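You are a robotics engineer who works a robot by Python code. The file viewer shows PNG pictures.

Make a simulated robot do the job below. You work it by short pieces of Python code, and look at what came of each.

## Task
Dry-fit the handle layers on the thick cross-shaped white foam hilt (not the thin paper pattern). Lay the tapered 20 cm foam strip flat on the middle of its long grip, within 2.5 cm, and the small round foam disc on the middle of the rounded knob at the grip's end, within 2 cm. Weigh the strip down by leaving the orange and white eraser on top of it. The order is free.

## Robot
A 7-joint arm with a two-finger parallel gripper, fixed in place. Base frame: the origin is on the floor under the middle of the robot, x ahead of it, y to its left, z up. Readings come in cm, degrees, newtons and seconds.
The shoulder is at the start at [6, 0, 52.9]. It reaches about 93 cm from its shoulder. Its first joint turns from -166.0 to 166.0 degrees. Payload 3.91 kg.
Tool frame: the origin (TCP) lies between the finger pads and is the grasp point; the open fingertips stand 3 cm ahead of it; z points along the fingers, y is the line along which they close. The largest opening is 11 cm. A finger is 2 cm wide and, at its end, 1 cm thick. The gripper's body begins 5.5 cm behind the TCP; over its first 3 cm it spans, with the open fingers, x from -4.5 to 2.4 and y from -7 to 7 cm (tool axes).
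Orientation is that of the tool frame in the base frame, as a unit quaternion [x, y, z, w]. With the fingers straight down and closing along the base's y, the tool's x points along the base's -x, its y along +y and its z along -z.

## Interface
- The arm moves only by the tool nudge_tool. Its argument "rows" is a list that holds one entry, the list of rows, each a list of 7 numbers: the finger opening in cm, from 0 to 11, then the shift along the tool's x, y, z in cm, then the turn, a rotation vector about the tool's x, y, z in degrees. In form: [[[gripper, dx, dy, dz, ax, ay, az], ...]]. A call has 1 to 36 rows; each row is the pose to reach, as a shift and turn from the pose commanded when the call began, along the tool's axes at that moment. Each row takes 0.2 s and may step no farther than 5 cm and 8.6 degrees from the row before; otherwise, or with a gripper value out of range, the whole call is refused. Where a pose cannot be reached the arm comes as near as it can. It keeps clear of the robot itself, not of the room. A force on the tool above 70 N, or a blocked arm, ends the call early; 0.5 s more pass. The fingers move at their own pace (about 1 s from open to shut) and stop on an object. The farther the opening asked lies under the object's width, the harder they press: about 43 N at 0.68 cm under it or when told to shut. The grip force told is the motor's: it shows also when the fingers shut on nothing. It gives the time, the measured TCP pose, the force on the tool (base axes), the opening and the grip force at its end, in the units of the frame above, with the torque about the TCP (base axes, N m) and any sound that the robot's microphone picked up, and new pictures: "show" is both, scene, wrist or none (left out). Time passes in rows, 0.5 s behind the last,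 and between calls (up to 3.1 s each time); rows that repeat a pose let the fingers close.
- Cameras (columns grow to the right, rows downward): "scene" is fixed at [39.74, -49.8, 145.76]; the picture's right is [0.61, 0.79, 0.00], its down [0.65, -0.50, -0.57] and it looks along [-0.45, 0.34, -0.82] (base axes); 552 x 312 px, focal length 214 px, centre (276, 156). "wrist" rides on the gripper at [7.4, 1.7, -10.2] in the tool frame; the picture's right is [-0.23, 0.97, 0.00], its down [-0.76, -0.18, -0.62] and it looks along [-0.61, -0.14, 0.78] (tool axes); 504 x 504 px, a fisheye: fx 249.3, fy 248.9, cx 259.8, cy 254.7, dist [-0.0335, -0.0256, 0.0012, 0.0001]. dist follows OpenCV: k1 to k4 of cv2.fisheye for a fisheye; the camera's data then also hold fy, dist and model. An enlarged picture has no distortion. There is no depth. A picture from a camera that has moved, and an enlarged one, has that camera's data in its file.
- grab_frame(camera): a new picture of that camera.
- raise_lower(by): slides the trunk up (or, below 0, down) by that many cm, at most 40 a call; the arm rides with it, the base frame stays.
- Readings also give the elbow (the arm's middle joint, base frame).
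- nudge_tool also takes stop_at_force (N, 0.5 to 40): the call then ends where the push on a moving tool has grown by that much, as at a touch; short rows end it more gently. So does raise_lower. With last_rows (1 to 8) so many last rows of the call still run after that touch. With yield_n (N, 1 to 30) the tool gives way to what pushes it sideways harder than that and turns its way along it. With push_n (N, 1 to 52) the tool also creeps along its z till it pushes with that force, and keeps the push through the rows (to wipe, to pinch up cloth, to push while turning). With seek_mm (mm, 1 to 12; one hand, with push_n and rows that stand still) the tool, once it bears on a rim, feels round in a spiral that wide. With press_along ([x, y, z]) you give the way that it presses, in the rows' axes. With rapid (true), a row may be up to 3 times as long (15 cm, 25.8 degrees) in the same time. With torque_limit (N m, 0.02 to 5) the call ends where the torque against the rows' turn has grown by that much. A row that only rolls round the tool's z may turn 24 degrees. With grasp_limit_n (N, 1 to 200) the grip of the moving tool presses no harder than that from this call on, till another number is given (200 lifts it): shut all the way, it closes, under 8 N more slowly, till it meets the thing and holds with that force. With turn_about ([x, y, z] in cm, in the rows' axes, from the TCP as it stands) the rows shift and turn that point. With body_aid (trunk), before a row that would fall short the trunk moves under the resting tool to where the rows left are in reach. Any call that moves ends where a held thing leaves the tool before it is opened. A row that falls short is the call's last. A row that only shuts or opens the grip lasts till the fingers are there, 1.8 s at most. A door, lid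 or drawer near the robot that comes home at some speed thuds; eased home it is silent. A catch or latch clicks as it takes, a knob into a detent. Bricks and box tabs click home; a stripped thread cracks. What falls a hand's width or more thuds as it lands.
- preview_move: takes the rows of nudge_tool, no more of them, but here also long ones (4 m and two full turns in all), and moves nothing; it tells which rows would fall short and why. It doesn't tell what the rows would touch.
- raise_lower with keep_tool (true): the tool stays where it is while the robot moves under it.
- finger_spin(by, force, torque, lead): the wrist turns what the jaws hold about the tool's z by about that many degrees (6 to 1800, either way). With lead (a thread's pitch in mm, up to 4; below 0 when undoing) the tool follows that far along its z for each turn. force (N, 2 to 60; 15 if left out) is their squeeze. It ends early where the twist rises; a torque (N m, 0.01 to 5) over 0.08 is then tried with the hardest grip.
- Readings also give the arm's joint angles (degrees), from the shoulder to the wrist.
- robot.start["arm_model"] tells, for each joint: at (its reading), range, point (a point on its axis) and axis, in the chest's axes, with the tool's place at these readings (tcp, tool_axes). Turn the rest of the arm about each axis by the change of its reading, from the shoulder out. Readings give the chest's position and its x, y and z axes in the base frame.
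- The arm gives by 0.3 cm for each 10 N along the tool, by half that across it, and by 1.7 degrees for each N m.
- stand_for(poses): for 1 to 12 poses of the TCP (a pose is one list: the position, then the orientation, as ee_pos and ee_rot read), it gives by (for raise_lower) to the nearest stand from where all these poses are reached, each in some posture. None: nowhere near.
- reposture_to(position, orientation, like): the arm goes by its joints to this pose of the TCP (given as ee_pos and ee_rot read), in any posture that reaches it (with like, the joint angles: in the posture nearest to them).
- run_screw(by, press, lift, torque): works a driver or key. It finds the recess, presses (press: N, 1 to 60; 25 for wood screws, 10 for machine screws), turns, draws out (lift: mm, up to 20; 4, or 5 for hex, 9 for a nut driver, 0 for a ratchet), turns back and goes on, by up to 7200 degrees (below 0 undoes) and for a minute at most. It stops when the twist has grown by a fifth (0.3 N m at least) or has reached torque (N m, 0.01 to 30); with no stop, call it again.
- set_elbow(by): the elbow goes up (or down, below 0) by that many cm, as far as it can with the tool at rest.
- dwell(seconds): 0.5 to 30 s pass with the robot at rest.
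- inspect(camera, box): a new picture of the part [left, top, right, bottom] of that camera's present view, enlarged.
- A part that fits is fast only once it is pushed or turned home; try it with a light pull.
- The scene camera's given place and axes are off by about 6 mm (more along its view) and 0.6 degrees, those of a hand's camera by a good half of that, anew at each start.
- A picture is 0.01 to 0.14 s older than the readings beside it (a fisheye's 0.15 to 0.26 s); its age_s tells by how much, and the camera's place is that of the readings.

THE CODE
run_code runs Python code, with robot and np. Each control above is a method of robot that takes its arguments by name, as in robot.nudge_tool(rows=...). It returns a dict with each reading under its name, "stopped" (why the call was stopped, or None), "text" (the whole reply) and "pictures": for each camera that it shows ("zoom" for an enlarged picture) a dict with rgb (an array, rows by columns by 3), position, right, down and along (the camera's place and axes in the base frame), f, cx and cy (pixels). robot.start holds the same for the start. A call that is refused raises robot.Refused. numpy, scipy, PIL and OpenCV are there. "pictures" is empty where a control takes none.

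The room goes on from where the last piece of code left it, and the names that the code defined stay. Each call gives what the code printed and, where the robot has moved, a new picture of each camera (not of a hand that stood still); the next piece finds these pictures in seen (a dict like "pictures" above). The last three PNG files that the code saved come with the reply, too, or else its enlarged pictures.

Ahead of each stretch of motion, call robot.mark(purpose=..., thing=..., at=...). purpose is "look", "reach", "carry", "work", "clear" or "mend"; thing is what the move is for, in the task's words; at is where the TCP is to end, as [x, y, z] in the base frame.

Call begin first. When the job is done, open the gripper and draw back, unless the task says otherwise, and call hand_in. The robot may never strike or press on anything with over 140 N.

Request:
begin()

```text
The code runs in /workdir/runs/start0.
time: 0.0
ee_pos: [26.58, 18.89, 83.18]
ee_rot: [-0.001, 1.0, 0.0, 0.0]
contact_force: [1.0, 0.3, 0.5]
torque: [-0.01, 0.02, -0.01]
gripper_width: 10.99
finger_force: 0.1
joint angles: [-25.5, -12.9, 12.2, 86.2, 2.9, 106.4, 38.2]
elbow: [1.29, -1.55, 90.12]
trunk travel left (down, up): [-8.4, 10.6]
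chest position: [0.03, -0.06, 52.8]
chest axes: [[1.0, 0.0, -0.0001], [0.0, 1.0, -0.0017], [0.0001, 0.0017, 1.0]]
at 0 s; pictures: scene, wrist
```

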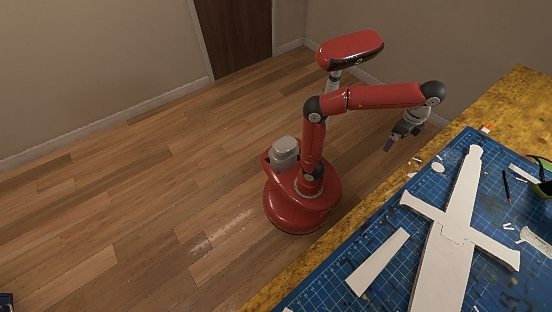

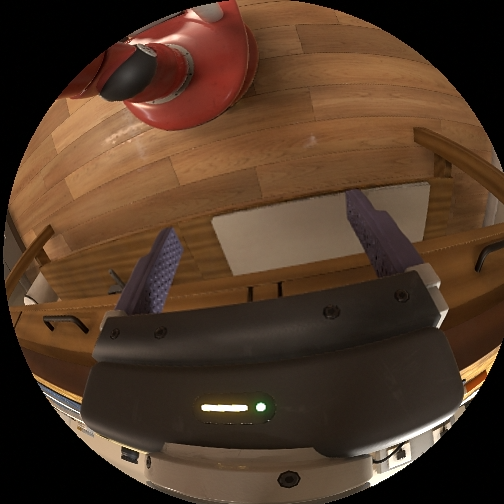

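```python
print(robot.start.keys())
print(robot.start["arm_model"])
from PIL import Image
import cv2
s=robot.start['pictures']['scene']
print({k:v for k,v in s.items() if k!='rgb'})
r=robot.inspect(camera="scene", box=[330,100,552,312])
z=r['pictures']['zoom']
print({k:v for k,v in z.items() if k!='rgb'}, z['rgb'].shape)
Image.fromarray(z['rgb']).save('a.png')
r2=robot.inspect(camera="scene", box=[400,110,510,200])
z2=r2['pictures']['zoom']
print({k:v for k,v in z2.items() if k!='rgb'}, z2['rgb'].shape)
Image.fromarray(z2['rgb']).save('b.png')
r3=robot.inspect(camera="scene", box=[330,215,430,310])
z3=r3['pictures']['zoom']
Image.fromarray(z3['rgb']).save('c.png')
print(r3['text'])
```

```text
dict_keys(['stopped', 'text', 'time', 'ee_pos', 'ee_rot', 'contact_force', 'torque', 'gripper_width', 'finger_force', 'joint angles', 'elbow', 'trunk travel left (down, up)', 'chest position', 'chest axes', 'pictures', 'arm_model'])
{'at': [-25.46, -12.87, 12.22, 86.17, 2.87, 106.36, 38.18], 'range': [[-164.0, 164.0], [-84.0, 118.0], [-147.0, 147.0], [2.0, 147.0], [-164.0, 164.0], [-115.0, 115.0], [-172.0, 172.0]], 'point': [[6.0, -0.06, -16.73], [5.99, -0.09, 0.02], [3.73, -1.18, 10.97], [1.38, -1.45, 37.35], [8.76, 4.58, 44.12], [26.49, 18.5, 50.78], [26.49, 18.52, 43.78]], 'axis': [[0.0001, 0.0017, -1.0], [-0.4299, 0.9029, 0.0015], [-0.2012, -0.0974, 0.9747], [-0.6065, 0.7937, -0.0459], [0.754, 0.5926, 0.2834], [-0.6184, 0.7858, 0.0022], [0.0, 0.0028, -1.0]], 'slides': [False, False, False, False, False, False, False], 'tcp': [26.48, 18.56, 30.28], 'tool_axes': [[-1.0, -0.0003, 0.0], [-0.0003, 1.0, 0.0028], [0.0, 0.0028, -1.0]]}
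{'position': array([ 39.74, -49.8 , 145.76]), 'right': array([0.6084, 0.7936, 0.    ]), 'down': array([ 0.654 , -0.5014, -0.5665]), 'along': array([-0.4496,  0.3446, -0.8241]), 'f': 214.2, 'cx': 276.0, 'cy': 156.0, 'age_s': 0.081}
{'position': array([ 39.74, -49.8 , 145.76]), 'right': array([0.6084, 0.7936, 0.    ]), 'down': array([ 0.654 , -0.5014, -0.5665]), 'along': array([-0.4496,  0.3446, -0.8241]), 'f': 315.3, 'cx': 145.8, 'cy': 82.4, 'age_s': 0.081} (312, 552, 3)
{'position': array([ 39.74, -49.8 , 145.76]), 'right': array([0.6084, 0.7936, 0.    ]), 'down': array([ 0.654 , -0.5014, -0.5665]), 'along': array([-0.4496,  0.3446, -0.8241]), 'f': 742.6, 'cx': -344.5, 'cy': 159.5, 'age_s': 0.081} (312, 552, 3)
3.28 times; it has an f, cx and cy of its own
at 0 s; pictures: a.png, b.png, c.png
```

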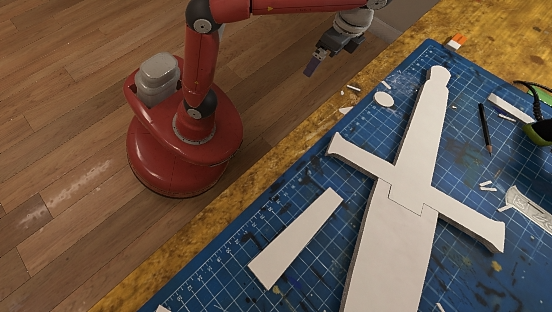

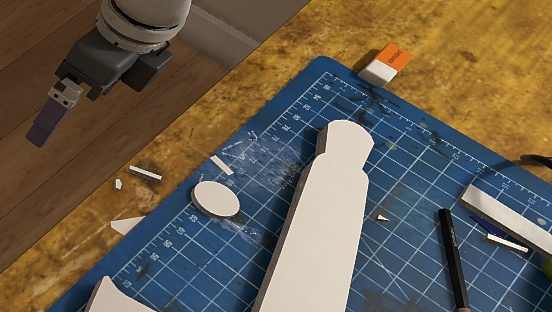

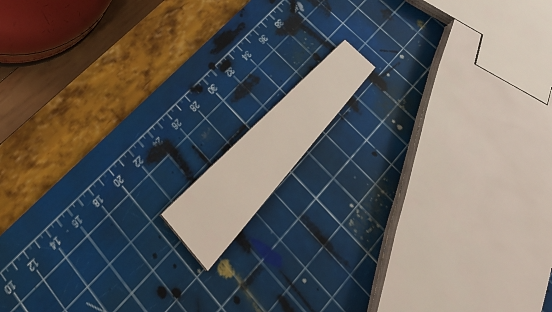

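```python
tiles=[]
for y0 in range(104,312,48):
    for x0 in range(280,552,88):
        x1=min(x0+92,552); y1=min(y0+52,312)
        b=[x1-92,y1-52,x1,y1]
        t=robot.inspect(camera="scene", box=b)['pictures']['zoom']
        tiles.append(t)
print(len(tiles), tiles[0]['f'])
def proj(c,P):
    d=np.asarray(P,float)-c['position']
    x=d@c['right'];y=d@c['down'];zz=d@c['along']
    if 'dist' in c and c['dist'] is not None:
        r=np.hypot(x,y);th=np.arctan2(r,zz);k=c['dist']
        td=th*(1+k[0]*th**2+k[1]*th**4+k[2]*th**6+k[3]*th**8)
        return np.stack([c['cx']+c['f']*td*x/np.maximum(r,1e-9),c['cy']+c.get('fy',c['f'])*td*y/np.maximum(r,1e-9)],-1)
    return np.stack([c['cx']+c['f']*x/zz,c['cy']+c['f']*y/zz],-1)
def ray(c,u,v):
    a=(u-c['cx'])/c['f'];b=(v-c['cy'])/c.get('fy',c['f'])
    if 'dist' in c and c['dist'] is not None:
        td=np.hypot(a,b);k=c['dist'];th=td
        for i in range(30): th=td/(1+k[0]*th**2+k[1]*th**4+k[2]*th**6+k[3]*th**8)
        d=np.sin(th)*(a*c['right']+b*c['down'])/max(td,1e-9)+np.cos(th)*c['along']
    else: d=a*c['right']+b*c['down']+c['along']
    return d/np.linalg.norm(d)
def hit(c,u,v,z):
    d=ray(c,u,v);return c['position']+d*(z-c['position'][2])/d[2]
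def top(cs,z,xr,yr,s,grid=5):
    # picture: right = -y, down = -x  (robot at the bottom)
    xs=np.arange(xr[1],xr[0],-1/s);ys=np.arange(yr[1],yr[0],-1/s)
    X,Y=np.meshgrid(xs,ys,indexing='ij')
    P=np.stack([X,Y,np.full_like(X,z)],-1)
    out=np.zeros(X.shape+(3,),np.uint8)
    for c in cs:
        uv=proj(c,P).astype(np.float32)
        h,w=c['rgb'].shape[:2]
        m=(uv[...,0]>1)&(uv[...,0]<w-2)&(uv[...,1]>1)&(uv[...,1]<h-2)
        im=cv2.remap(np.ascontiguousarray(c['rgb']),uv[...,0]-.5,uv[...,1]-.5,cv2.INTER_CUBIC)
        out[m]=im[m]
    if grid:
        for x in np.arange(np.ceil(xr[0]/grid)*grid,xr[1],grid):
            r=int((xr[1]-x)*s);cv2.line(out,(0,r),(12,r),(0,255,0),1);cv2.putText(out,'%g'%x,(14,r+4),0,.4,(0,255,0))
        for y in np.arange(np.ceil(yr[0]/grid)*grid,yr[1],grid):
            r=int((yr[1]-y)*s);cv2.line(out,(r,0),(r,12),(0,255,0),1);cv2.putText(out,'%g'%y,(r-8,24),0,.4,(0,255,0))
    return out
Image.fromarray(top(tiles,75,(25,100),(-50,50),13)).save('a.png')
```

```text
20 1285.4
at 0 s; pictures: a.png
```

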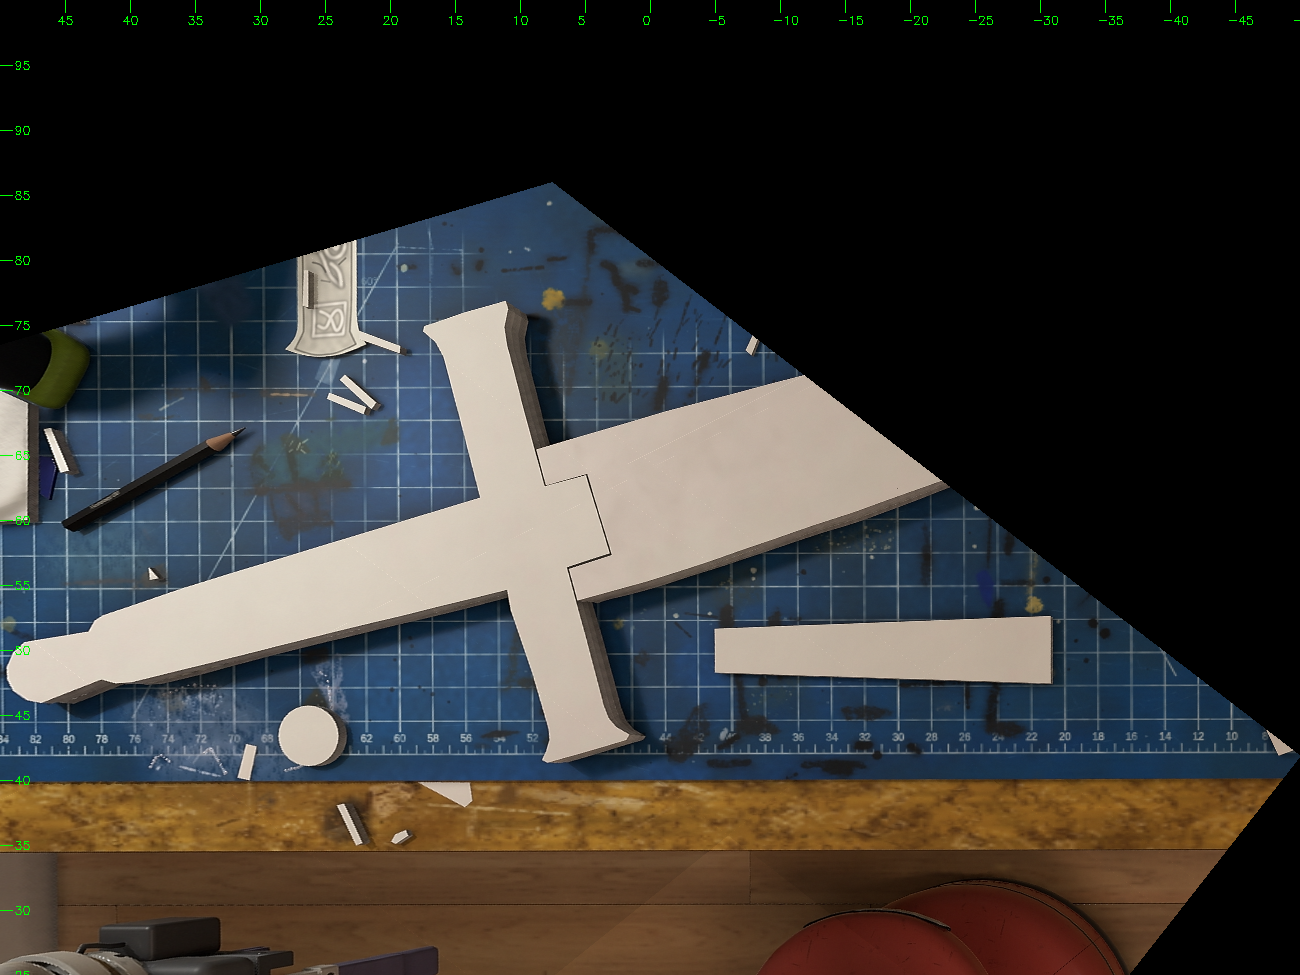

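```python
for b in ([460,56,552,108],[460,80,552,132]):
    tiles.insert(0,robot.inspect(camera="scene", box=b)['pictures']['zoom'])
Image.fromarray(top(tiles,90.4,(30,80),(-45,50),15)).save('a.png')
Image.fromarray(top(tiles,90.4,(33,60),(2,45),32,2)).save('b.png')
ze=robot.inspect(camera="scene", box=[462,116,508,162])['pictures']['zoom']
Image.fromarray(ze['rgb']).resize((1656,936),Image.BICUBIC).save('c.png')
print({k:v for k,v in ze.items() if k!='rgb'})
print({k:v for k,v in robot.start['pictures']['wrist'].items() if k!='rgb'})
```

```text
{'position': array([ 39.74, -49.8 , 145.76]), 'right': array([0.6084, 0.7936, 0.    ]), 'down': array([ 0.654 , -0.5014, -0.5665]), 'along': array([-0.4496,  0.3446, -0.8241]), 'f': 1453.0, 'cx': -1141.6, 'cy': 271.3, 'age_s': 0.081}
{'position': array([19.03, 20.63, 93.39]), 'right': array([2.287e-01, 9.735e-01, 6.000e-04]), 'down': array([ 0.7613, -0.1793,  0.6231]), 'along': array([ 0.6068, -0.1421, -0.7821]), 'f': 249.3, 'cx': 259.8, 'cy': 254.7, 'fy': 248.9, 'dist': array([-0.0335, -0.0256,  0.0012,  0.0001]), 'model': 'fisheye', 'age_s': 0.204}
at 0 s; pictures: a.png, b.png, c.png
```

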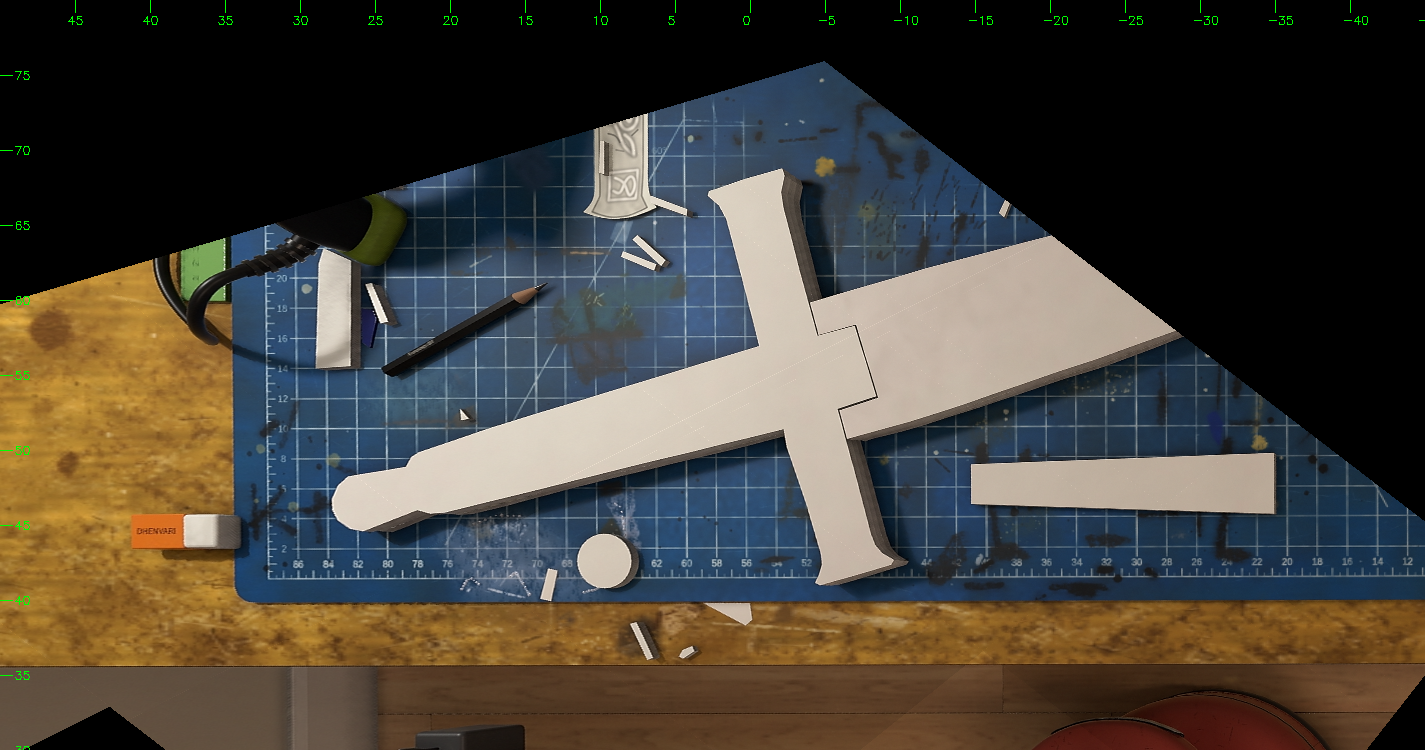

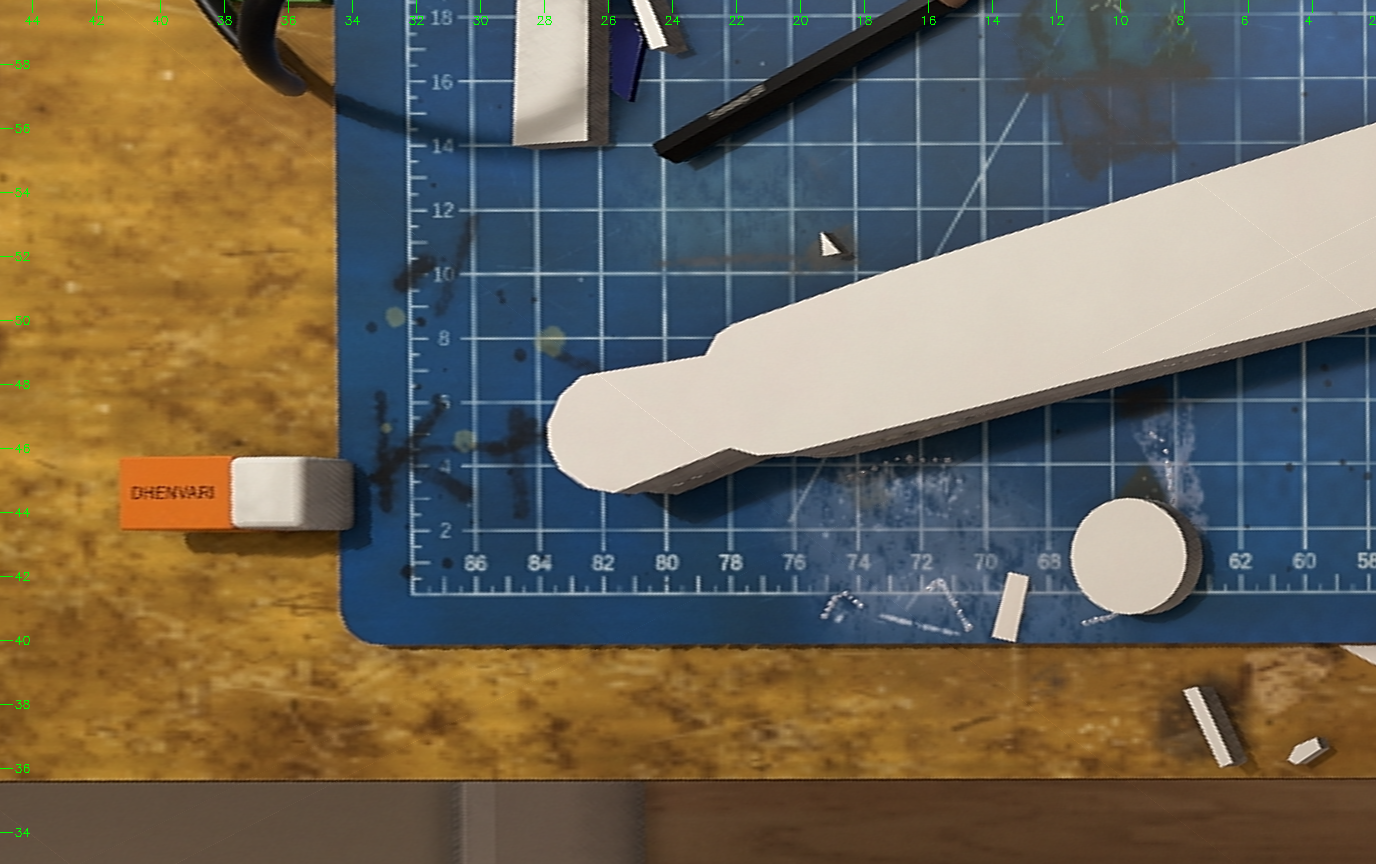

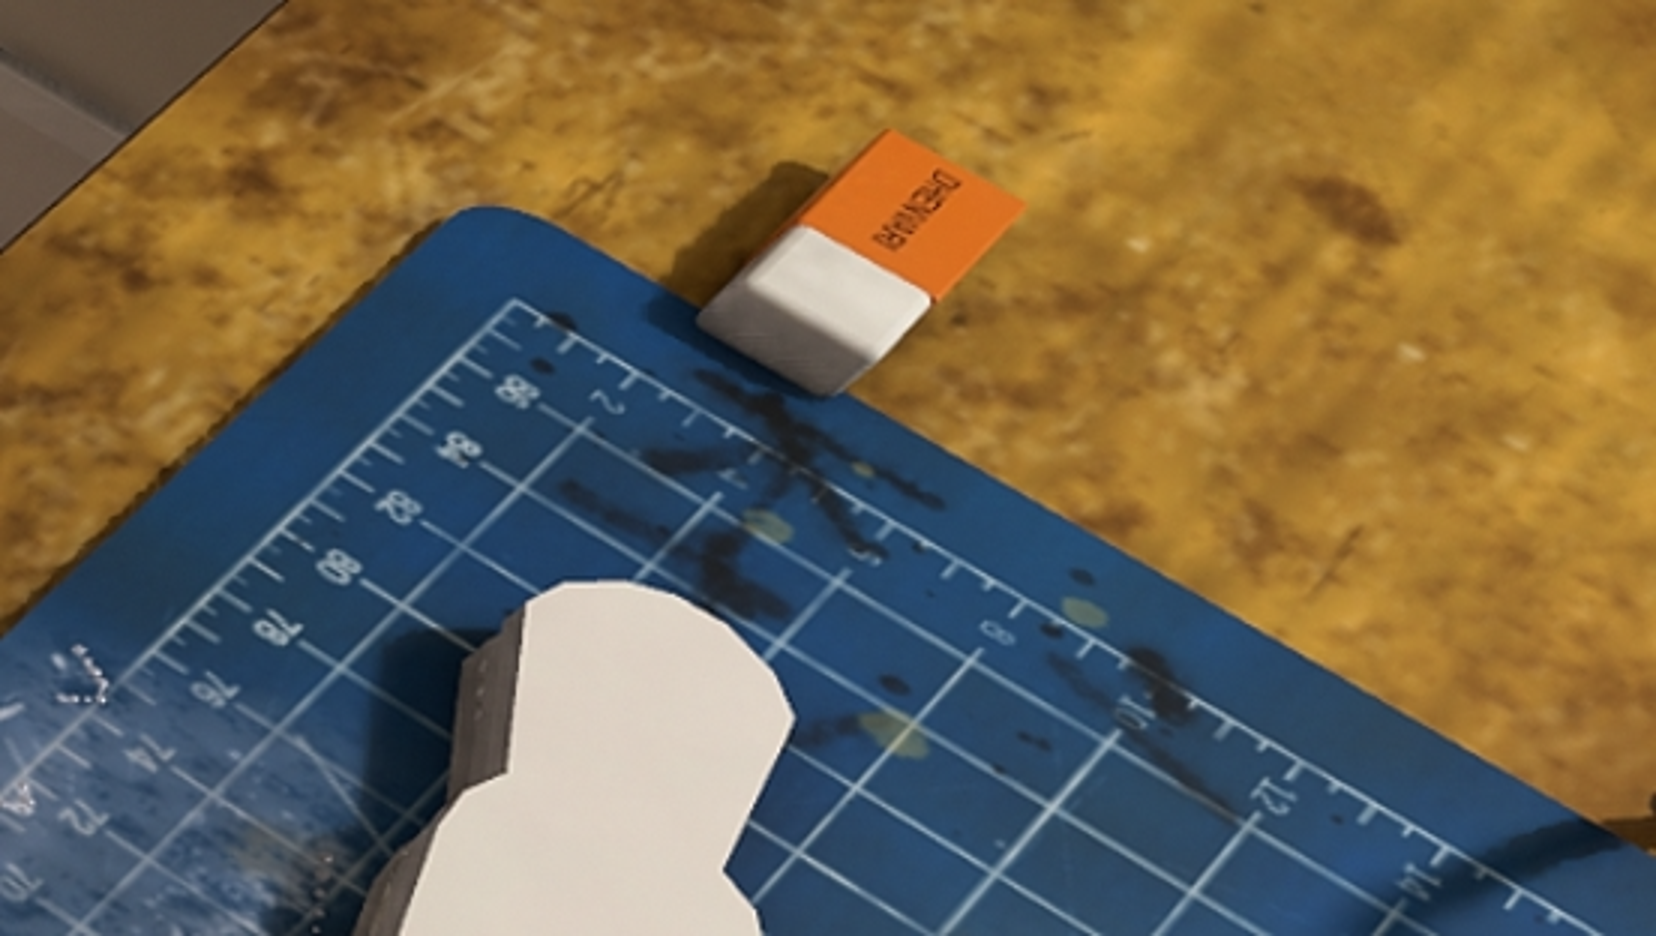

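```python
from scipy.spatial.transform import Rotation as Ro
from scipy.interpolate import PchipInterpolator
R0=Ro.from_matrix(np.diag([-1.,1,-1]))
def ori(yaw,lean=0,tilt=0):
    # tilt: about the closing axis (fingers toward tool +x); lean: fingers toward base +x
    return Ro.from_euler('y',-lean,degrees=True)*Ro.from_euler('z',yaw,degrees=True)*R0*Ro.from_euler('y',tilt,degrees=True)
def pose(w):
    R=ori(*w[3:6]);return np.array(w[:3])-3*R.apply([0,0,1]),R
def wd(w,sh=63.4):
    p,R=pose(w);return np.linalg.norm(p-20.5*R.apply([0,0,1])-[6,0,sh])
K={'strip':[47.7,-25.5,90.3,-90,0,0],'striph':[47.7,-25.5,94.5,-90,8,0],'grip':[50.6,8.5,91.9,-74.4,0,0],'disc':[42.6,9.4,90.3,-74.4,0,0],'knob':[46.4,23.4,91.9,-74.4,0,0],'er':[44.5,37,90.2,-90,0,15],'er0':[44.5,37,90.2,-90,0,0],'erp':[50.5,9,92.5,-74.4,0,15]}
for k,w in K.items():
    p,R=pose(w)
    print(k,round(wd(w),1),R.apply([0,0,1]).round(2),robot.stand_for(poses=[list(p)+list(R.as_quat())])['text'])
Image.fromarray(top(tiles,91.85,(40,62),(-10,30),32,2)).save('a.png')
Image.fromarray(top(tiles,90.85,(40,58),(-40,-10),40,2)).save('b.png')
```

```text
strip 70.2 [ 0.  0. -1.] by: None
striph 71.3 [ 0.14  0.   -0.99] by: None
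grip 69.0 [ 0.  0. -1.] by: None
disc 63.0 [ 0.  0. -1.] by: 10.0
knob 69.9 [ 0.  0. -1.] by: None
er 69.9 [-0.    0.26 -0.97] by: None
er0 73.4 [ 0.  0. -1.] by: None
erp 69.4 [-0.07  0.25 -0.97] by: None
at 0 s; pictures: scene, wrist, a.png, b.png
```

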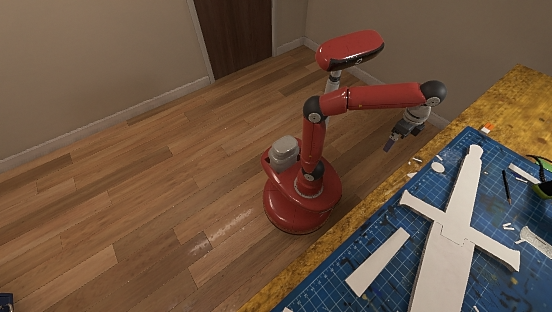

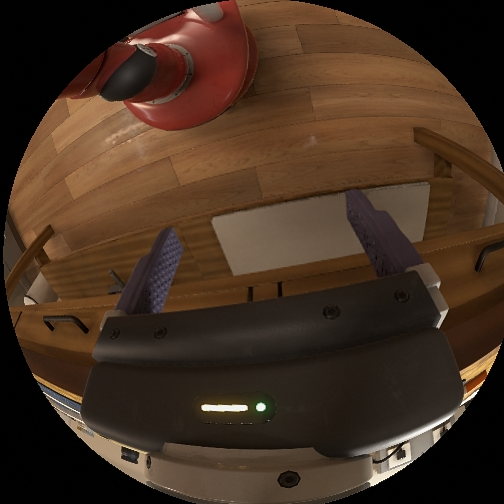

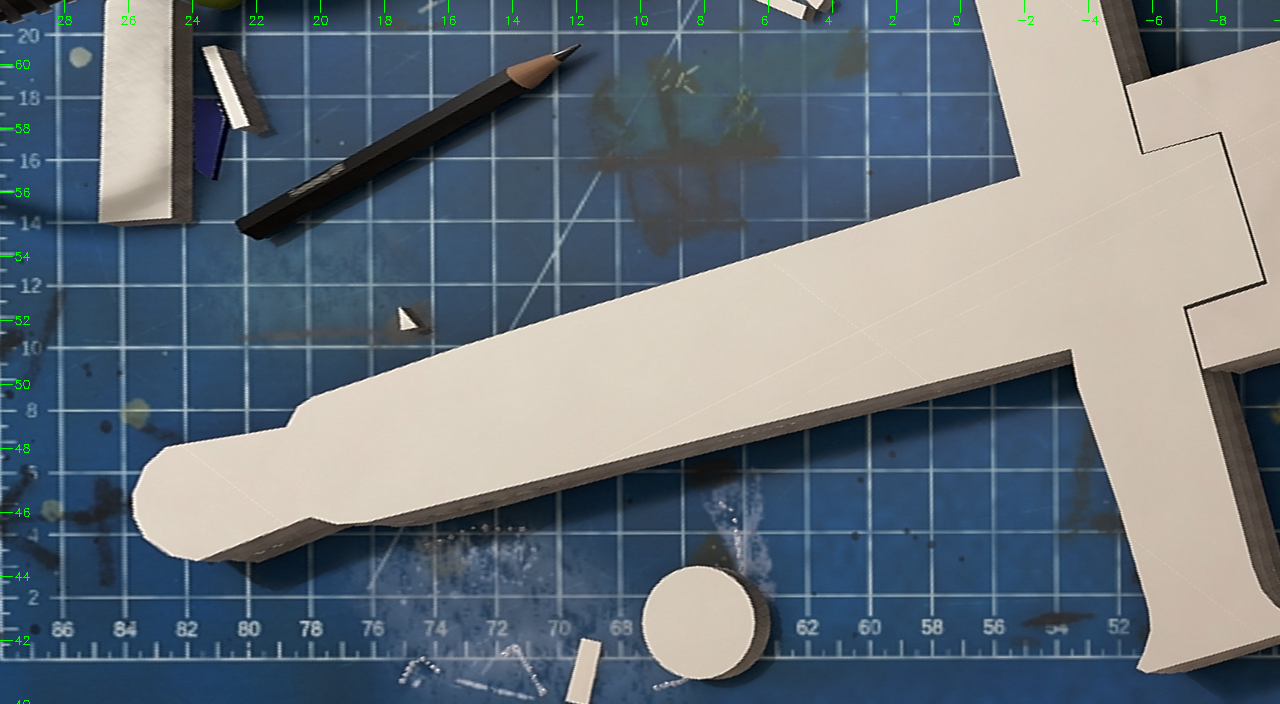

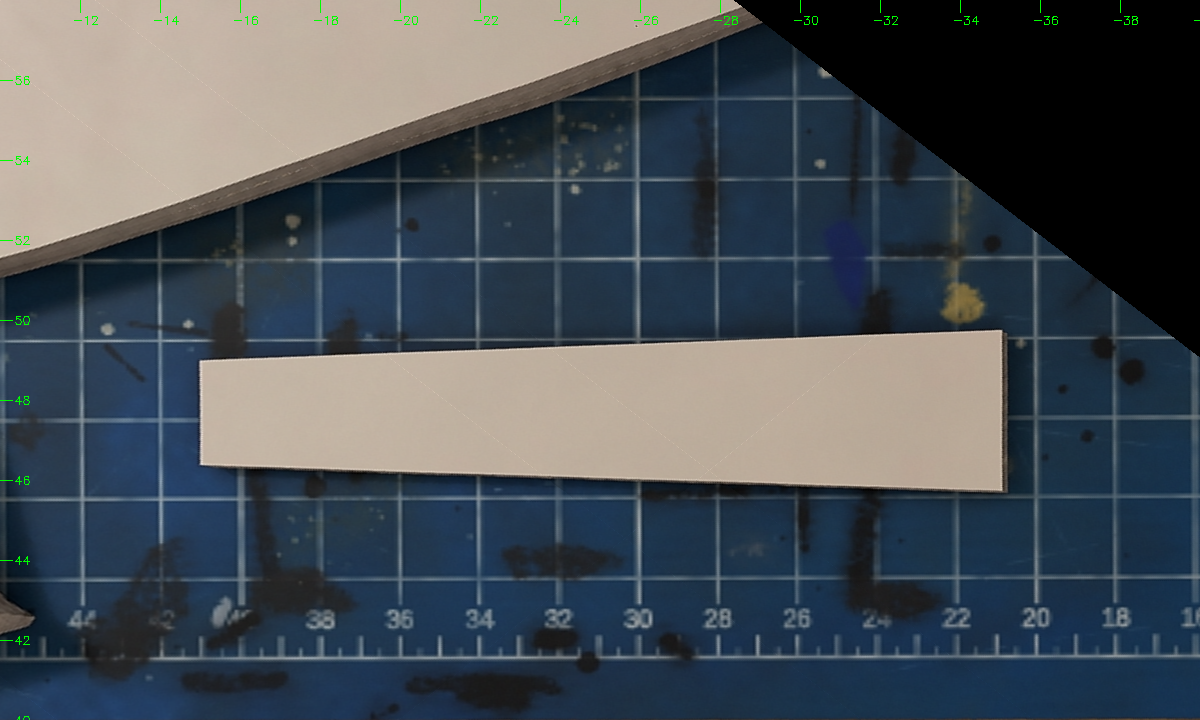

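```python
from scipy.optimize import least_squares
am=robot.start['arm_model']
q0=np.array(am['at']);PT=np.array(am['point']);AX=np.array(am['axis']);RG=np.array(am['range'])
def fk(q,ch=63.3):
    R=np.eye(3);t=np.zeros(3);pts=[]
    for i in range(7):
        pts.append(R@PT[i]+t)
        Ri=Ro.from_rotvec(AX[i]*np.radians(q[i]-q0[i])).as_matrix()
        t=t+R@(PT[i]-Ri@PT[i]);R=R@Ri
    C=np.array(robot.start['chest axes']).T;o=np.array([0.03,-0.06,ch])
    return C@(R@np.array(am['tcp'])+t)+o,Ro.from_matrix(C@R@np.array(am['tool_axes']).T),np.array(pts)@C.T+o
def ik(w,qi=None,ch=63.3):
    p,R=pose(w)
    if qi is None: qi=np.array([-np.degrees(np.arctan2(w[1],w[0]-6)),25,0,50,0,105,38-w[3]])
    def f(q):
        a,b,_=fk(q,ch);return np.r_[a-p,30*(b*R.inv()).as_rotvec(),1e-4*q[2]]
    s=least_squares(f,qi)
    return s.x,np.linalg.norm(s.fun[:6])
np.set_printoptions(precision=2,suppress=True,linewidth=160)
print(fk(q0,52.8)[0])
for k in ['strip','grip','disc','knob','er0','erp']:
    for t in (-40,-30,-20,-10,0,10,20,30,40):
        w=list(K[k]);w[5]=t
        q,e=ik(w);p,R=pose(w)
        print(k,t,q.round(0),round(e,2),fk(q)[2][3].round(0),robot.stand_for(poses=[list(p)+list(R.as_quat())])['text'])
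```

```text
[26.51 18.55 83.05]
strip -40 [ 14.   8.   0.  74. -39.  87.  74.] 0.0 [ 15.  -2. 100.] by: 10.0
strip -30 [ 18.  11.  -0.  66. -28.  92.  68.] 0.0 [16. -4. 99.] by: 10.0
strip -20 [ 23.  15.   0.  58. -19.  99.  63.] 0.0 [18. -5. 99.] by: 10.0
strip -10 [ 27.  19.   0.  50.  -9. 106.  60.] 0.0 [20. -7. 97.] by: None
strip 0 [ 31.  25.   0.  40.  -0. 115.  59.] 0.0 [ 22. -10.  96.] by: None
strip 10 [ 35.  31.  -0.  30.  10. 124.  60.] 0.0 [ 24. -13.  93.] by: None
strip 20 [ 40.  42.   6.  12.  18. 137.  67.] 0.11 [ 28. -17.  89.] by: None
strip 30 [ 42.  44.   4.  12.  32. 139.  73.] 0.71 [ 27. -19.  88.] by: None
strip 40 [ 46.  46.   9.  12.  40. 140.  80.] 0.99 [ 27. -21.  86.] by: None
grip -40 [-30.  16.   0.  61. -41. 109.  92.] 0.0 [18.  7. 98.] by: 10.0
grip -30 [-26.  16.   0.  56. -32. 110.  90.] 0.0 [19.  6. 98.] by: 10.0
grip -20 [-21.  17.   0.  52. -21. 112.  88.] 0.0 [20.  5. 98.] by: 10.0
grip -10 [-16.  18.   0.  49. -11. 113.  86.] 0.0 [20.  4. 98.] by: None
grip 0 [-11.  19.  -0.  47.  -0. 115.  85.] 0.0 [21.  3. 98.] by: None
grip 10 [ -6.  19.  -0.  47.  11. 115.  85.] 0.0 [22.  1. 97.] by: None
grip 20 [ -1.  20.  -0.  48.  22. 116.  84.] 0.0 [22.  0. 97.] by: None
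grip 30 [  3.  20.  -0.  50.  32. 116.  84.] 0.0 [22. -1. 97.] by: 10.0
grip 40 [  7.  21.  -0.  54.  41. 116.  83.] 0.0 [23. -2. 97.] by: 10.0
disc -40 [-37.   4.   0.  79. -39. 109. 102.] 0.0 [ 11.   4. 100.] by: 10.0
disc -30 [-32.   4.  -0.  76. -30. 107.  99.] 0.0 [ 11.   3. 100.] by: 10.0
disc -20 [-27.   3.   0.  73. -21. 107.  96.] 0.0 [ 11.   2. 101.] by: 10.0
disc -10 [-21.   3.  -0.  72. -10. 106.  92.] 0.0 [ 11.   2. 101.] by: 10.0
disc 0 [-15.   3.  -0.  71.  -0. 106.  89.] 0.0 [ 12.   1. 101.] by: 10.0
disc 10 [ -8.   3.  -0.  71.  10. 107.  86.] 0.0 [ 12.   1. 101.] by: 10.0
disc 20 [ -3.   4.  -0.  73.  20. 107.  83.] 0.0 [ 12.   0. 100.] by: 10.0
disc 30 [  3.   4.  -0.  75.  30. 108.  80.] 0.0 [ 13.  -0. 100.] by: 10.0
disc 40 [  7.   5.  -0.  78.  39. 110.  77.] 0.0 [ 13.  -1. 100.] by: 10.0
knob -40 [-46.  29.   0.  40. -43. 125. 100.] 0.0 [21. 16. 94.] by: None
knob -30 [-43.  28.   0.  37. -33. 125. 101.] 0.0 [21. 14. 94.] by: None
knob -20 [-39.  27.   0.  37. -22. 123. 103.] 0.0 [22. 13. 95.] by: None
knob -10 [-35.  24.  -0.  38. -11. 120. 104.] 0.0 [22. 11. 96.] by: None
knob 0 [-30.  22.  -0.  42.  -0. 116. 105.] 0.0 [21.  9. 97.] by: None
knob 10 [-25.  19.  -0.  47.  11. 112. 104.] 0.0 [20.  7. 97.] by: None
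knob 20 [-20.  17.   0.  52.  21. 108. 102.] 0.0 [20.  5. 98.] by: 10.0
knob 30 [-16.  15.  -0.  58.  31. 105.  99.] 0.0 [19.  3. 99.] by: 10.0
knob 40 [-11.  13.   0.  64.  41. 102.  95.] 0.0 [18.  2. 99.] by: 10.0
er0 -40 [-54.  49.   3.  12. -45. 142. 114.] 6.1 [24. 25. 85.] by: None
er0 -30 [-52.  46.   3.  12. -33. 139. 122.] 5.32 [24. 23. 86.] by: None
er0 -20 [-49.  44.   5.  12. -23. 135. 128.] 4.17 [25. 22. 88.] by: None
er0 -10 [-46.  42.   6.  12. -14. 131. 132.] 2.7 [25. 20. 89.] by: None
er0 0 [-43.  41.   6.  12.  -5. 126. 135.] 0.95 [26. 19. 89.] by: None
er0 10 [-41.  30.  -0.  33.   8. 111. 134.] 0.0 [23. 14. 94.] by: None
er0 20 [-37.  21.  -0.  49.  16.  97. 131.] 0.0 [20. 10. 97.] by: None
er0 30 [-33.  15.   0.  61.  25.  87. 126.] 0.0 [17.  7. 98.] by: 10.0
er0 40 [-30.  11.  -0.  71.  35.  78. 119.] 0.0 [15.  5. 99.] by: 10.0
erp -40 [-30.  17.   0.  59. -42. 111.  92.] 0.0 [18.  7. 98.] by: 10.0
erp -30 [-26.  17.   0.  54. -32. 112.  89.] 0.0 [19.  6. 98.] by: 10.0
erp -20 [-22.  18.   0.  49. -22. 113.  88.] 0.0 [20.  5. 98.] by: None
erp -10 [-17.  19.   0.  46. -11. 115.  87.] 0.0 [21.  4. 98.] by: None
erp 0 [-12.  19.   0.  44.  -0. 116.  86.] 0.0 [22.  3. 97.] by: None
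erp 10 [ -7.  20.  -0.  44.  11. 117.  86.] 0.0 [22.  2. 97.] by: None
erp 20 [ -2.  20.  -0.  46.  22. 117.  86.] 0.0 [23.  0. 97.] by: None
erp 30 [  3.  21.  -0.  49.  32. 117.  85.] 0.0 [23. -1. 97.] by: None
erp 40 [  6.  21.   0.  53.  42. 117.  84.] 0.0 [23. -2. 97.] by: 10.0
at 0 s; pictures: scene, wrist
```

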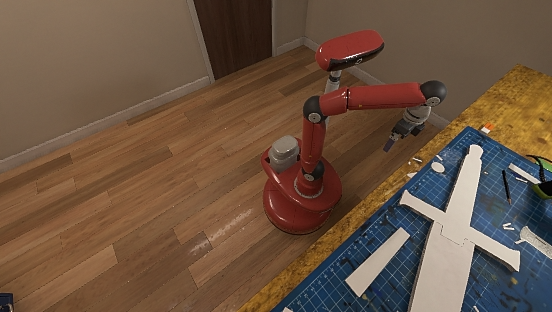

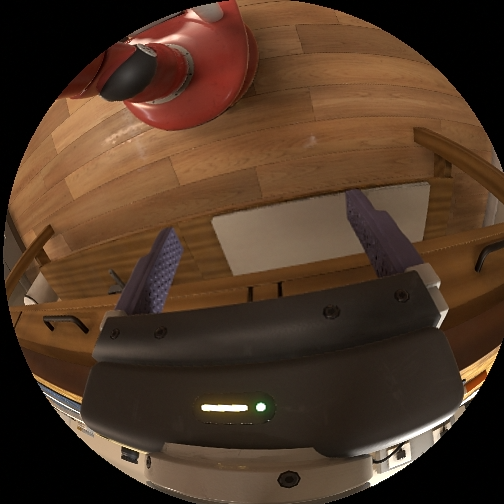

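```python
robot.mark(purpose="reach",thing="tapered foam strip",at=[47.7,-25.2,93.4])
last=robot.raise_lower(by=10.6)
print(last['text'])
def cur(r=None):
    r=r or last
    return np.array(r['ee_pos'],float),Ro.from_quat(r['ee_rot'])
def curw(r=None,g=(-60,0,0)):
    p,R=cur(r)
    a=least_squares(lambda a:(ori(*a)*R.inv()).as_rotvec(),np.array(g,float)).x
    return np.r_[p+3*R.apply([0,0,1]),a]
def torows(ws,base=None):
    p,R=base or cur()
    rows=[]
    for w in ws:
        a,b=pose(w)
        rows.append([float(w[6])]+[float(v) for v in R.inv().apply(a-p)]+[float(v) for v in (R.inv()*b).as_rotvec(degrees=True)])
    return rows
def spline(keys,ts):
    keys=np.array(keys,float)
    f=PchipInterpolator(np.r_[-1,ts,ts[-1]+1],np.vstack([keys[0],keys,keys[-1]]))
    return f(np.arange(1,ts[-1]+1))
def check(ws):
    rows=np.array(torows(ws));pr=np.vstack([np.zeros(7),rows]);q=None
    for i,w in enumerate(ws):
        q,e=ik(w,q,last['chest position'][2])
        da=np.degrees((Ro.from_rotvec(pr[i,4:],degrees=True).inv()*Ro.from_rotvec(pr[i+1,4:],degrees=True)).magnitude())
        print(np.round(w,1),'step %.1f %.1f'%(np.linalg.norm(pr[i+1,1:4]-pr[i,1:4]),da),'q4 %.0f q6 %.0f q7 %.0f e %.2f'%(q[3],q[5],q[6],e))
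    print(robot.preview_move(rows=[rows.tolist()])['text'])
w0=curw();print(w0)
ws=spline([np.r_[w0,11],[30,10,96.5,-22,2,-1,9.5],[41,-12,98,-66,8,-5,7],[47.7,-25.5,94.3,-90,7,-6,6.5]],[0,5,12,19])
check(ws)
```

```text
time: 1.9
ee_pos: [26.54, 18.67, 93.63]
ee_rot: [-0.001, 1.0, 0.0, 0.0]
contact_force: [1.2, 0.4, -0.7]
torque: [0.01, 0.01, 0.01]
gripper_width: 10.99
finger_force: 0.2
joint angles: [-25.2, -12.9, 12.3, 86.2, 2.9, 106.4, 38.1]
elbow: [1.32, -1.33, 101.07]
trunk travel left (down, up): [-19.0, 0.0]
chest position: [-0.07, 0.15, 63.36]
chest axes: [[1.0, 0.0, -0.0001], [0.0, 1.0, -0.0017], [0.0001, 0.0017, 1.0]]
[26.54 18.67 90.63  0.11  0.    0.  ]
[26.7 18.1 91.2 -1.4  0.1 -0.1 10.9] step 0.8 1.5 q4 85 q6 107 q7 43 e 0.00
[27.3 16.7 92.5 -5.2  0.4 -0.2 10.6] step 2.0 3.9 q4 83 q6 109 q7 44 e 0.00
[ 28.1  14.6  94.2 -10.5   0.9  -0.4  10.3] step 2.7 5.4 q4 80 q6 112 q7 45 e 0.00
[ 29.   12.3  95.6 -16.4   1.4  -0.7   9.9] step 2.9 6.0 q4 76 q6 114 q7 45 e 0.00
[ 30.   10.   96.5 -22.    2.   -1.    9.5] step 2.6 5.7 q4 75 q6 115 q7 46 e 0.00
[ 31.2   7.5  96.9 -27.7   2.7  -1.4   9.1] step 2.8 5.8 q4 74 q6 114 q7 45 e 0.00
[ 32.7   4.4  97.2 -34.2   3.7  -2.    8.7] step 3.4 6.7 q4 73 q6 113 q7 45 e 0.00
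[ 34.4   0.9  97.5 -41.1   4.9  -2.7   8.3] step 3.8 7.2 q4 72 q6 112 q7 44 e 0.00
[ 36.2  -2.6  97.7 -48.1   6.   -3.4   7.9] step 3.9 7.2 q4 70 q6 110 q7 44 e 0.00
[ 38.   -6.1  97.9 -54.8   7.   -4.1   7.5] step 3.9 6.9 q4 67 q6 109 q7 45 e 0.00
[ 39.6  -9.3  98.  -60.9   7.7  -4.6   7.2] step 3.5 6.2 q4 64 q6 108 q7 46 e 0.00
[ 41. -12.  98. -66.   8.  -5.   7.] step 3.0 5.1 q4 60 q6 108 q7 48 e 0.00
[ 42.2 -14.5  97.8 -70.6   7.9  -5.2   6.9] step 2.8 4.6 q4 56 q6 109 q7 49 e 0.00
[ 43.5 -17.1  97.3 -75.3   7.8  -5.4   6.8] step 3.0 4.7 q4 53 q6 109 q7 51 e 0.00
[ 44.8 -19.7  96.5 -79.8   7.6  -5.6   6.7] step 2.9 4.5 q4 49 q6 109 q7 54 e 0.00
[ 45.9 -21.9  95.8 -83.8   7.4  -5.8   6.6] step 2.7 4.0 q4 46 q6 110 q7 56 e 0.00
[ 46.9 -23.8  95.  -87.1   7.2  -5.9   6.6] step 2.2 3.2 q4 42 q6 110 q7 57 e 0.00
[ 47.5 -25.   94.5 -89.2   7.1  -6.    6.5] step 1.5 2.2 q4 40 q6 111 q7 59 e 0.00
[ 47.7 -25.5  94.3 -90.    7.   -6.    6.5] step 0.5 0.8 q4 39 q6 111 q7 59 e 0.00
every row is in reach
at 2 s; pictures: scene, wrist
```

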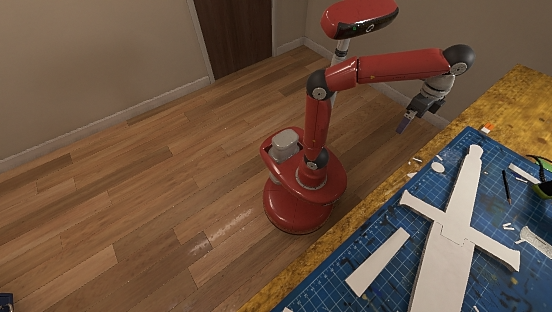

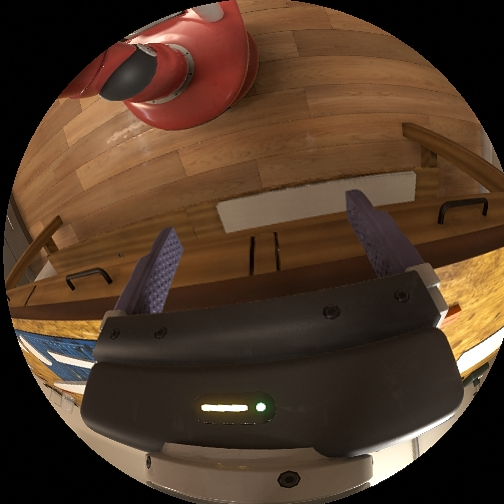

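```python
ws=spline([np.r_[w0,11],[30,10,96,-22,5,-1,9.5],[41,-12,97,-66,8,-5,7],[47.7,-25.5,93.8,-90,7,-6,6.5]],[0,5,12,19])
print(robot.preview_move(rows=[torows(ws)])['text'])
last=robot.nudge_tool(rows=[torows(ws)])
print(last['text'],curw())
wc1=robot.grab_frame(camera='wrist')['pictures']['wrist']
Image.fromarray(wc1['rgb']).resize((1260,1260),Image.BICUBIC).save('a.png')
Image.fromarray(top([wc1],90.4,(34,60),(-48,-10),32,2)).save('b.png')
z=robot.inspect(camera="scene", box=[330,215,430,310])['pictures']['zoom']
Image.fromarray(z['rgb']).resize((1104,624),Image.BICUBIC).save('c.png')
```

```text
every row is in reach
time: 7.0
ee_pos: [47.33, -25.12, 96.81]
ee_rot: [0.708, 0.702, 0.005, 0.082]
contact_force: [0.3, 0.2, 0.5]
torque: [0.02, 0.02, 0.01]
gripper_width: 6.42
finger_force: 0.1
joint angles: [17.2, 20.9, -26.0, 41.7, 9.5, 109.6, 53.5]
elbow: [21.49, -6.73, 97.28]
joints allow a turn about the tool's z of: [120.0, -230.0]
trunk travel left (down, up): [-19.0, 0.0]
chest position: [0.04, -0.15, 63.37]
chest axes: [[1.0, 0.0, -0.0018], [0.0, 1.0, 0.0], [0.0018, 0.0, 1.0]] [ 47.7  -25.45  93.85 -90.1    7.07  -6.26]
at 7 s; pictures: scene, wrist, a.png, b.png, c.png
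```

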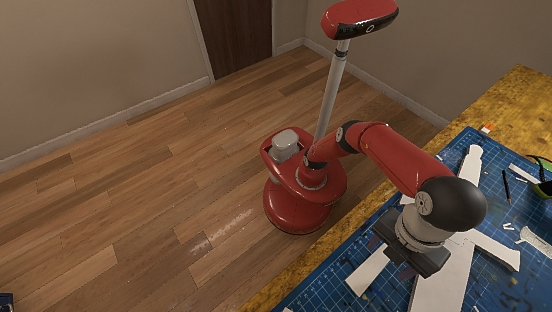

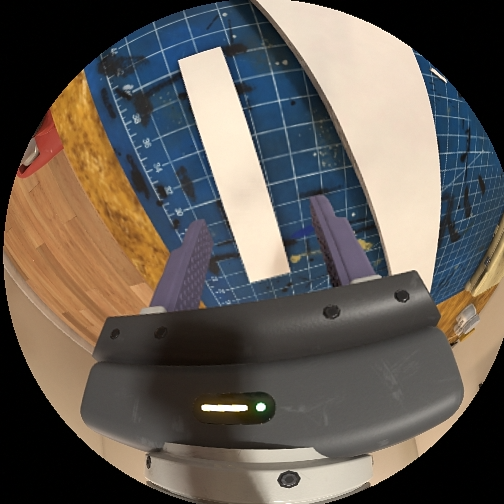

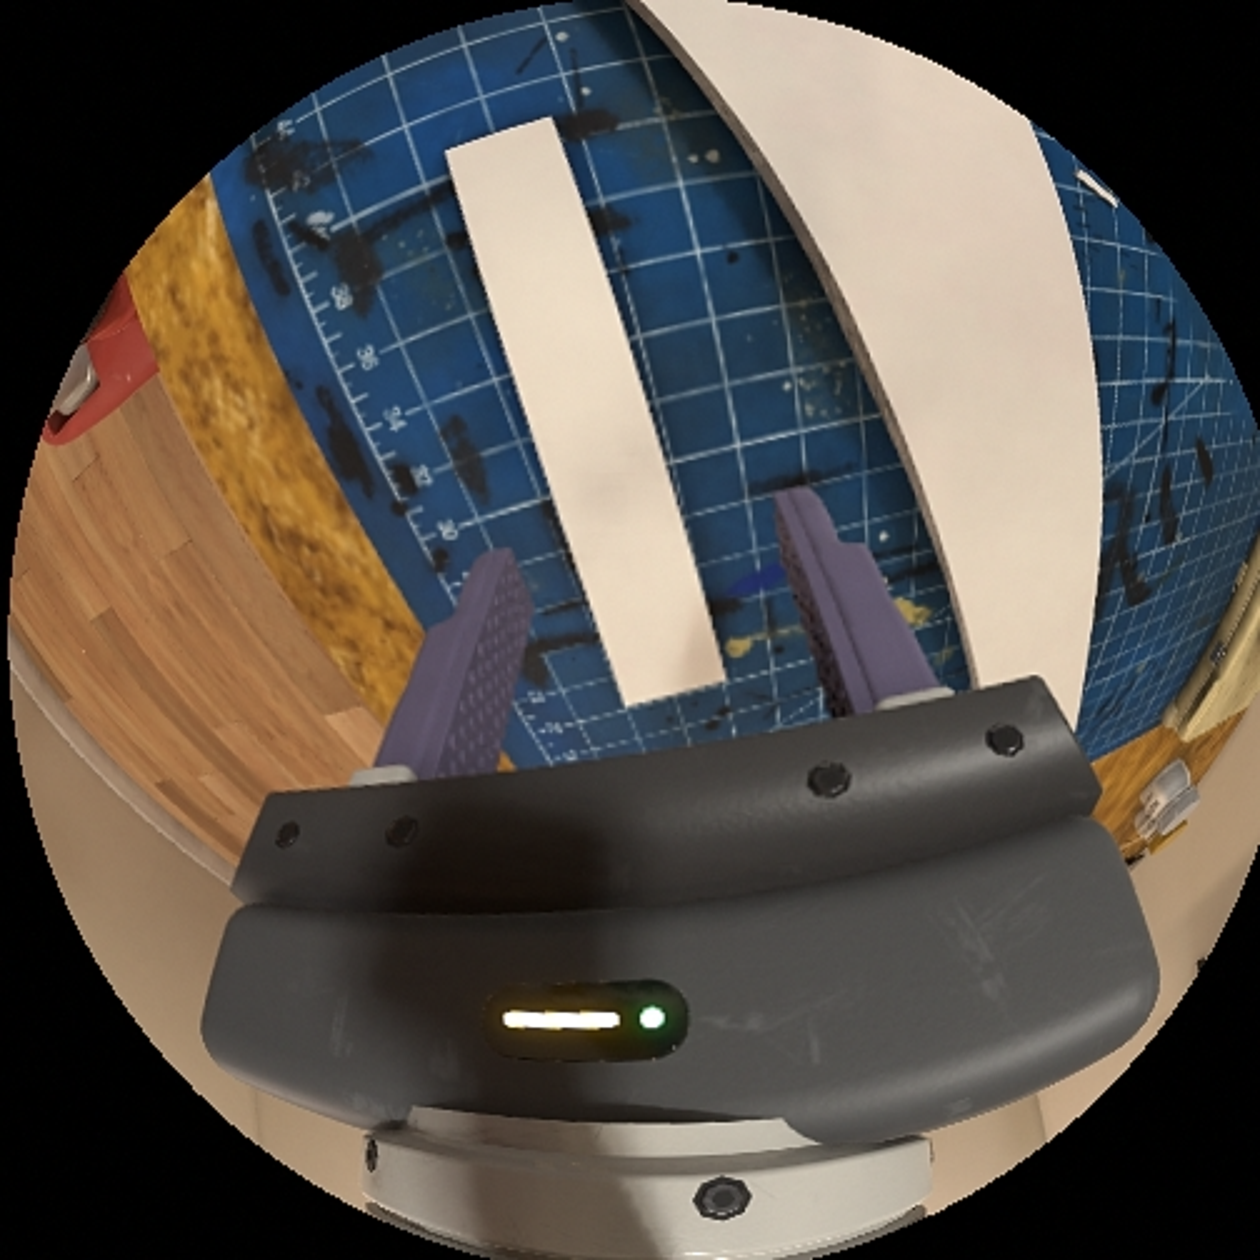

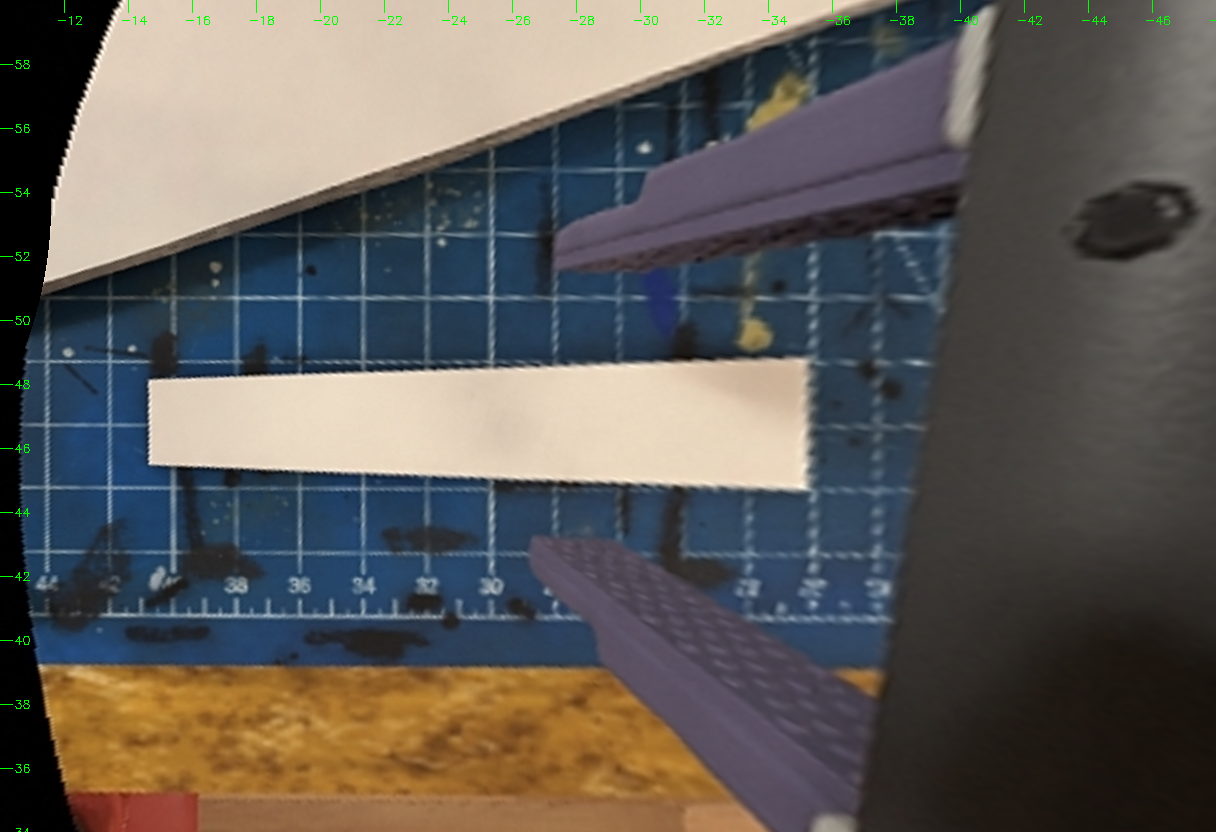

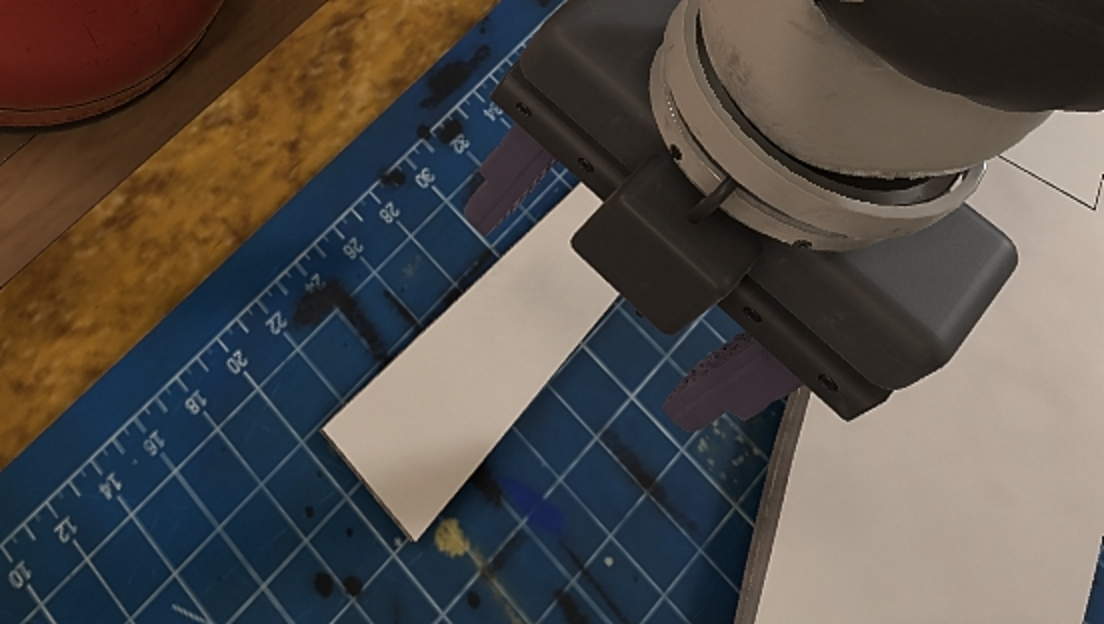

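```python
def overlay(c,sc,r=None):
    r=r or last
    p,R=cur(r);g=r['gripper_width']/2
    im=cv2.resize(np.ascontiguousarray(c['rgb']),None,fx=sc,fy=sc,interpolation=cv2.INTER_CUBIC)
    for sg in (-1,1):
        P=p+R.apply([[1,sg*g,-3],[1,sg*g,3],[-1,sg*g,3],[-1,sg*g,-3]])
        Q=np.vstack([np.linspace(P[i],P[i+1],10) for i in range(3)])
        cv2.polylines(im,[np.round(proj(c,Q)*sc).astype(np.int32)],False,(0,255,0),1)
    return im
zw=robot.inspect(camera='wrist',box=[160,150,360,350])['pictures']['zoom']
Image.fromarray(overlay(zw,2.4)).save('a.png')
Image.fromarray(overlay(z,2.4)).save('b.png')
Image.fromarray(top([zw],90.3,(40,54),(-38,-20),60,1)).save('c.png')
```

```text
at 7 s; pictures: a.png, b.png, c.png
```

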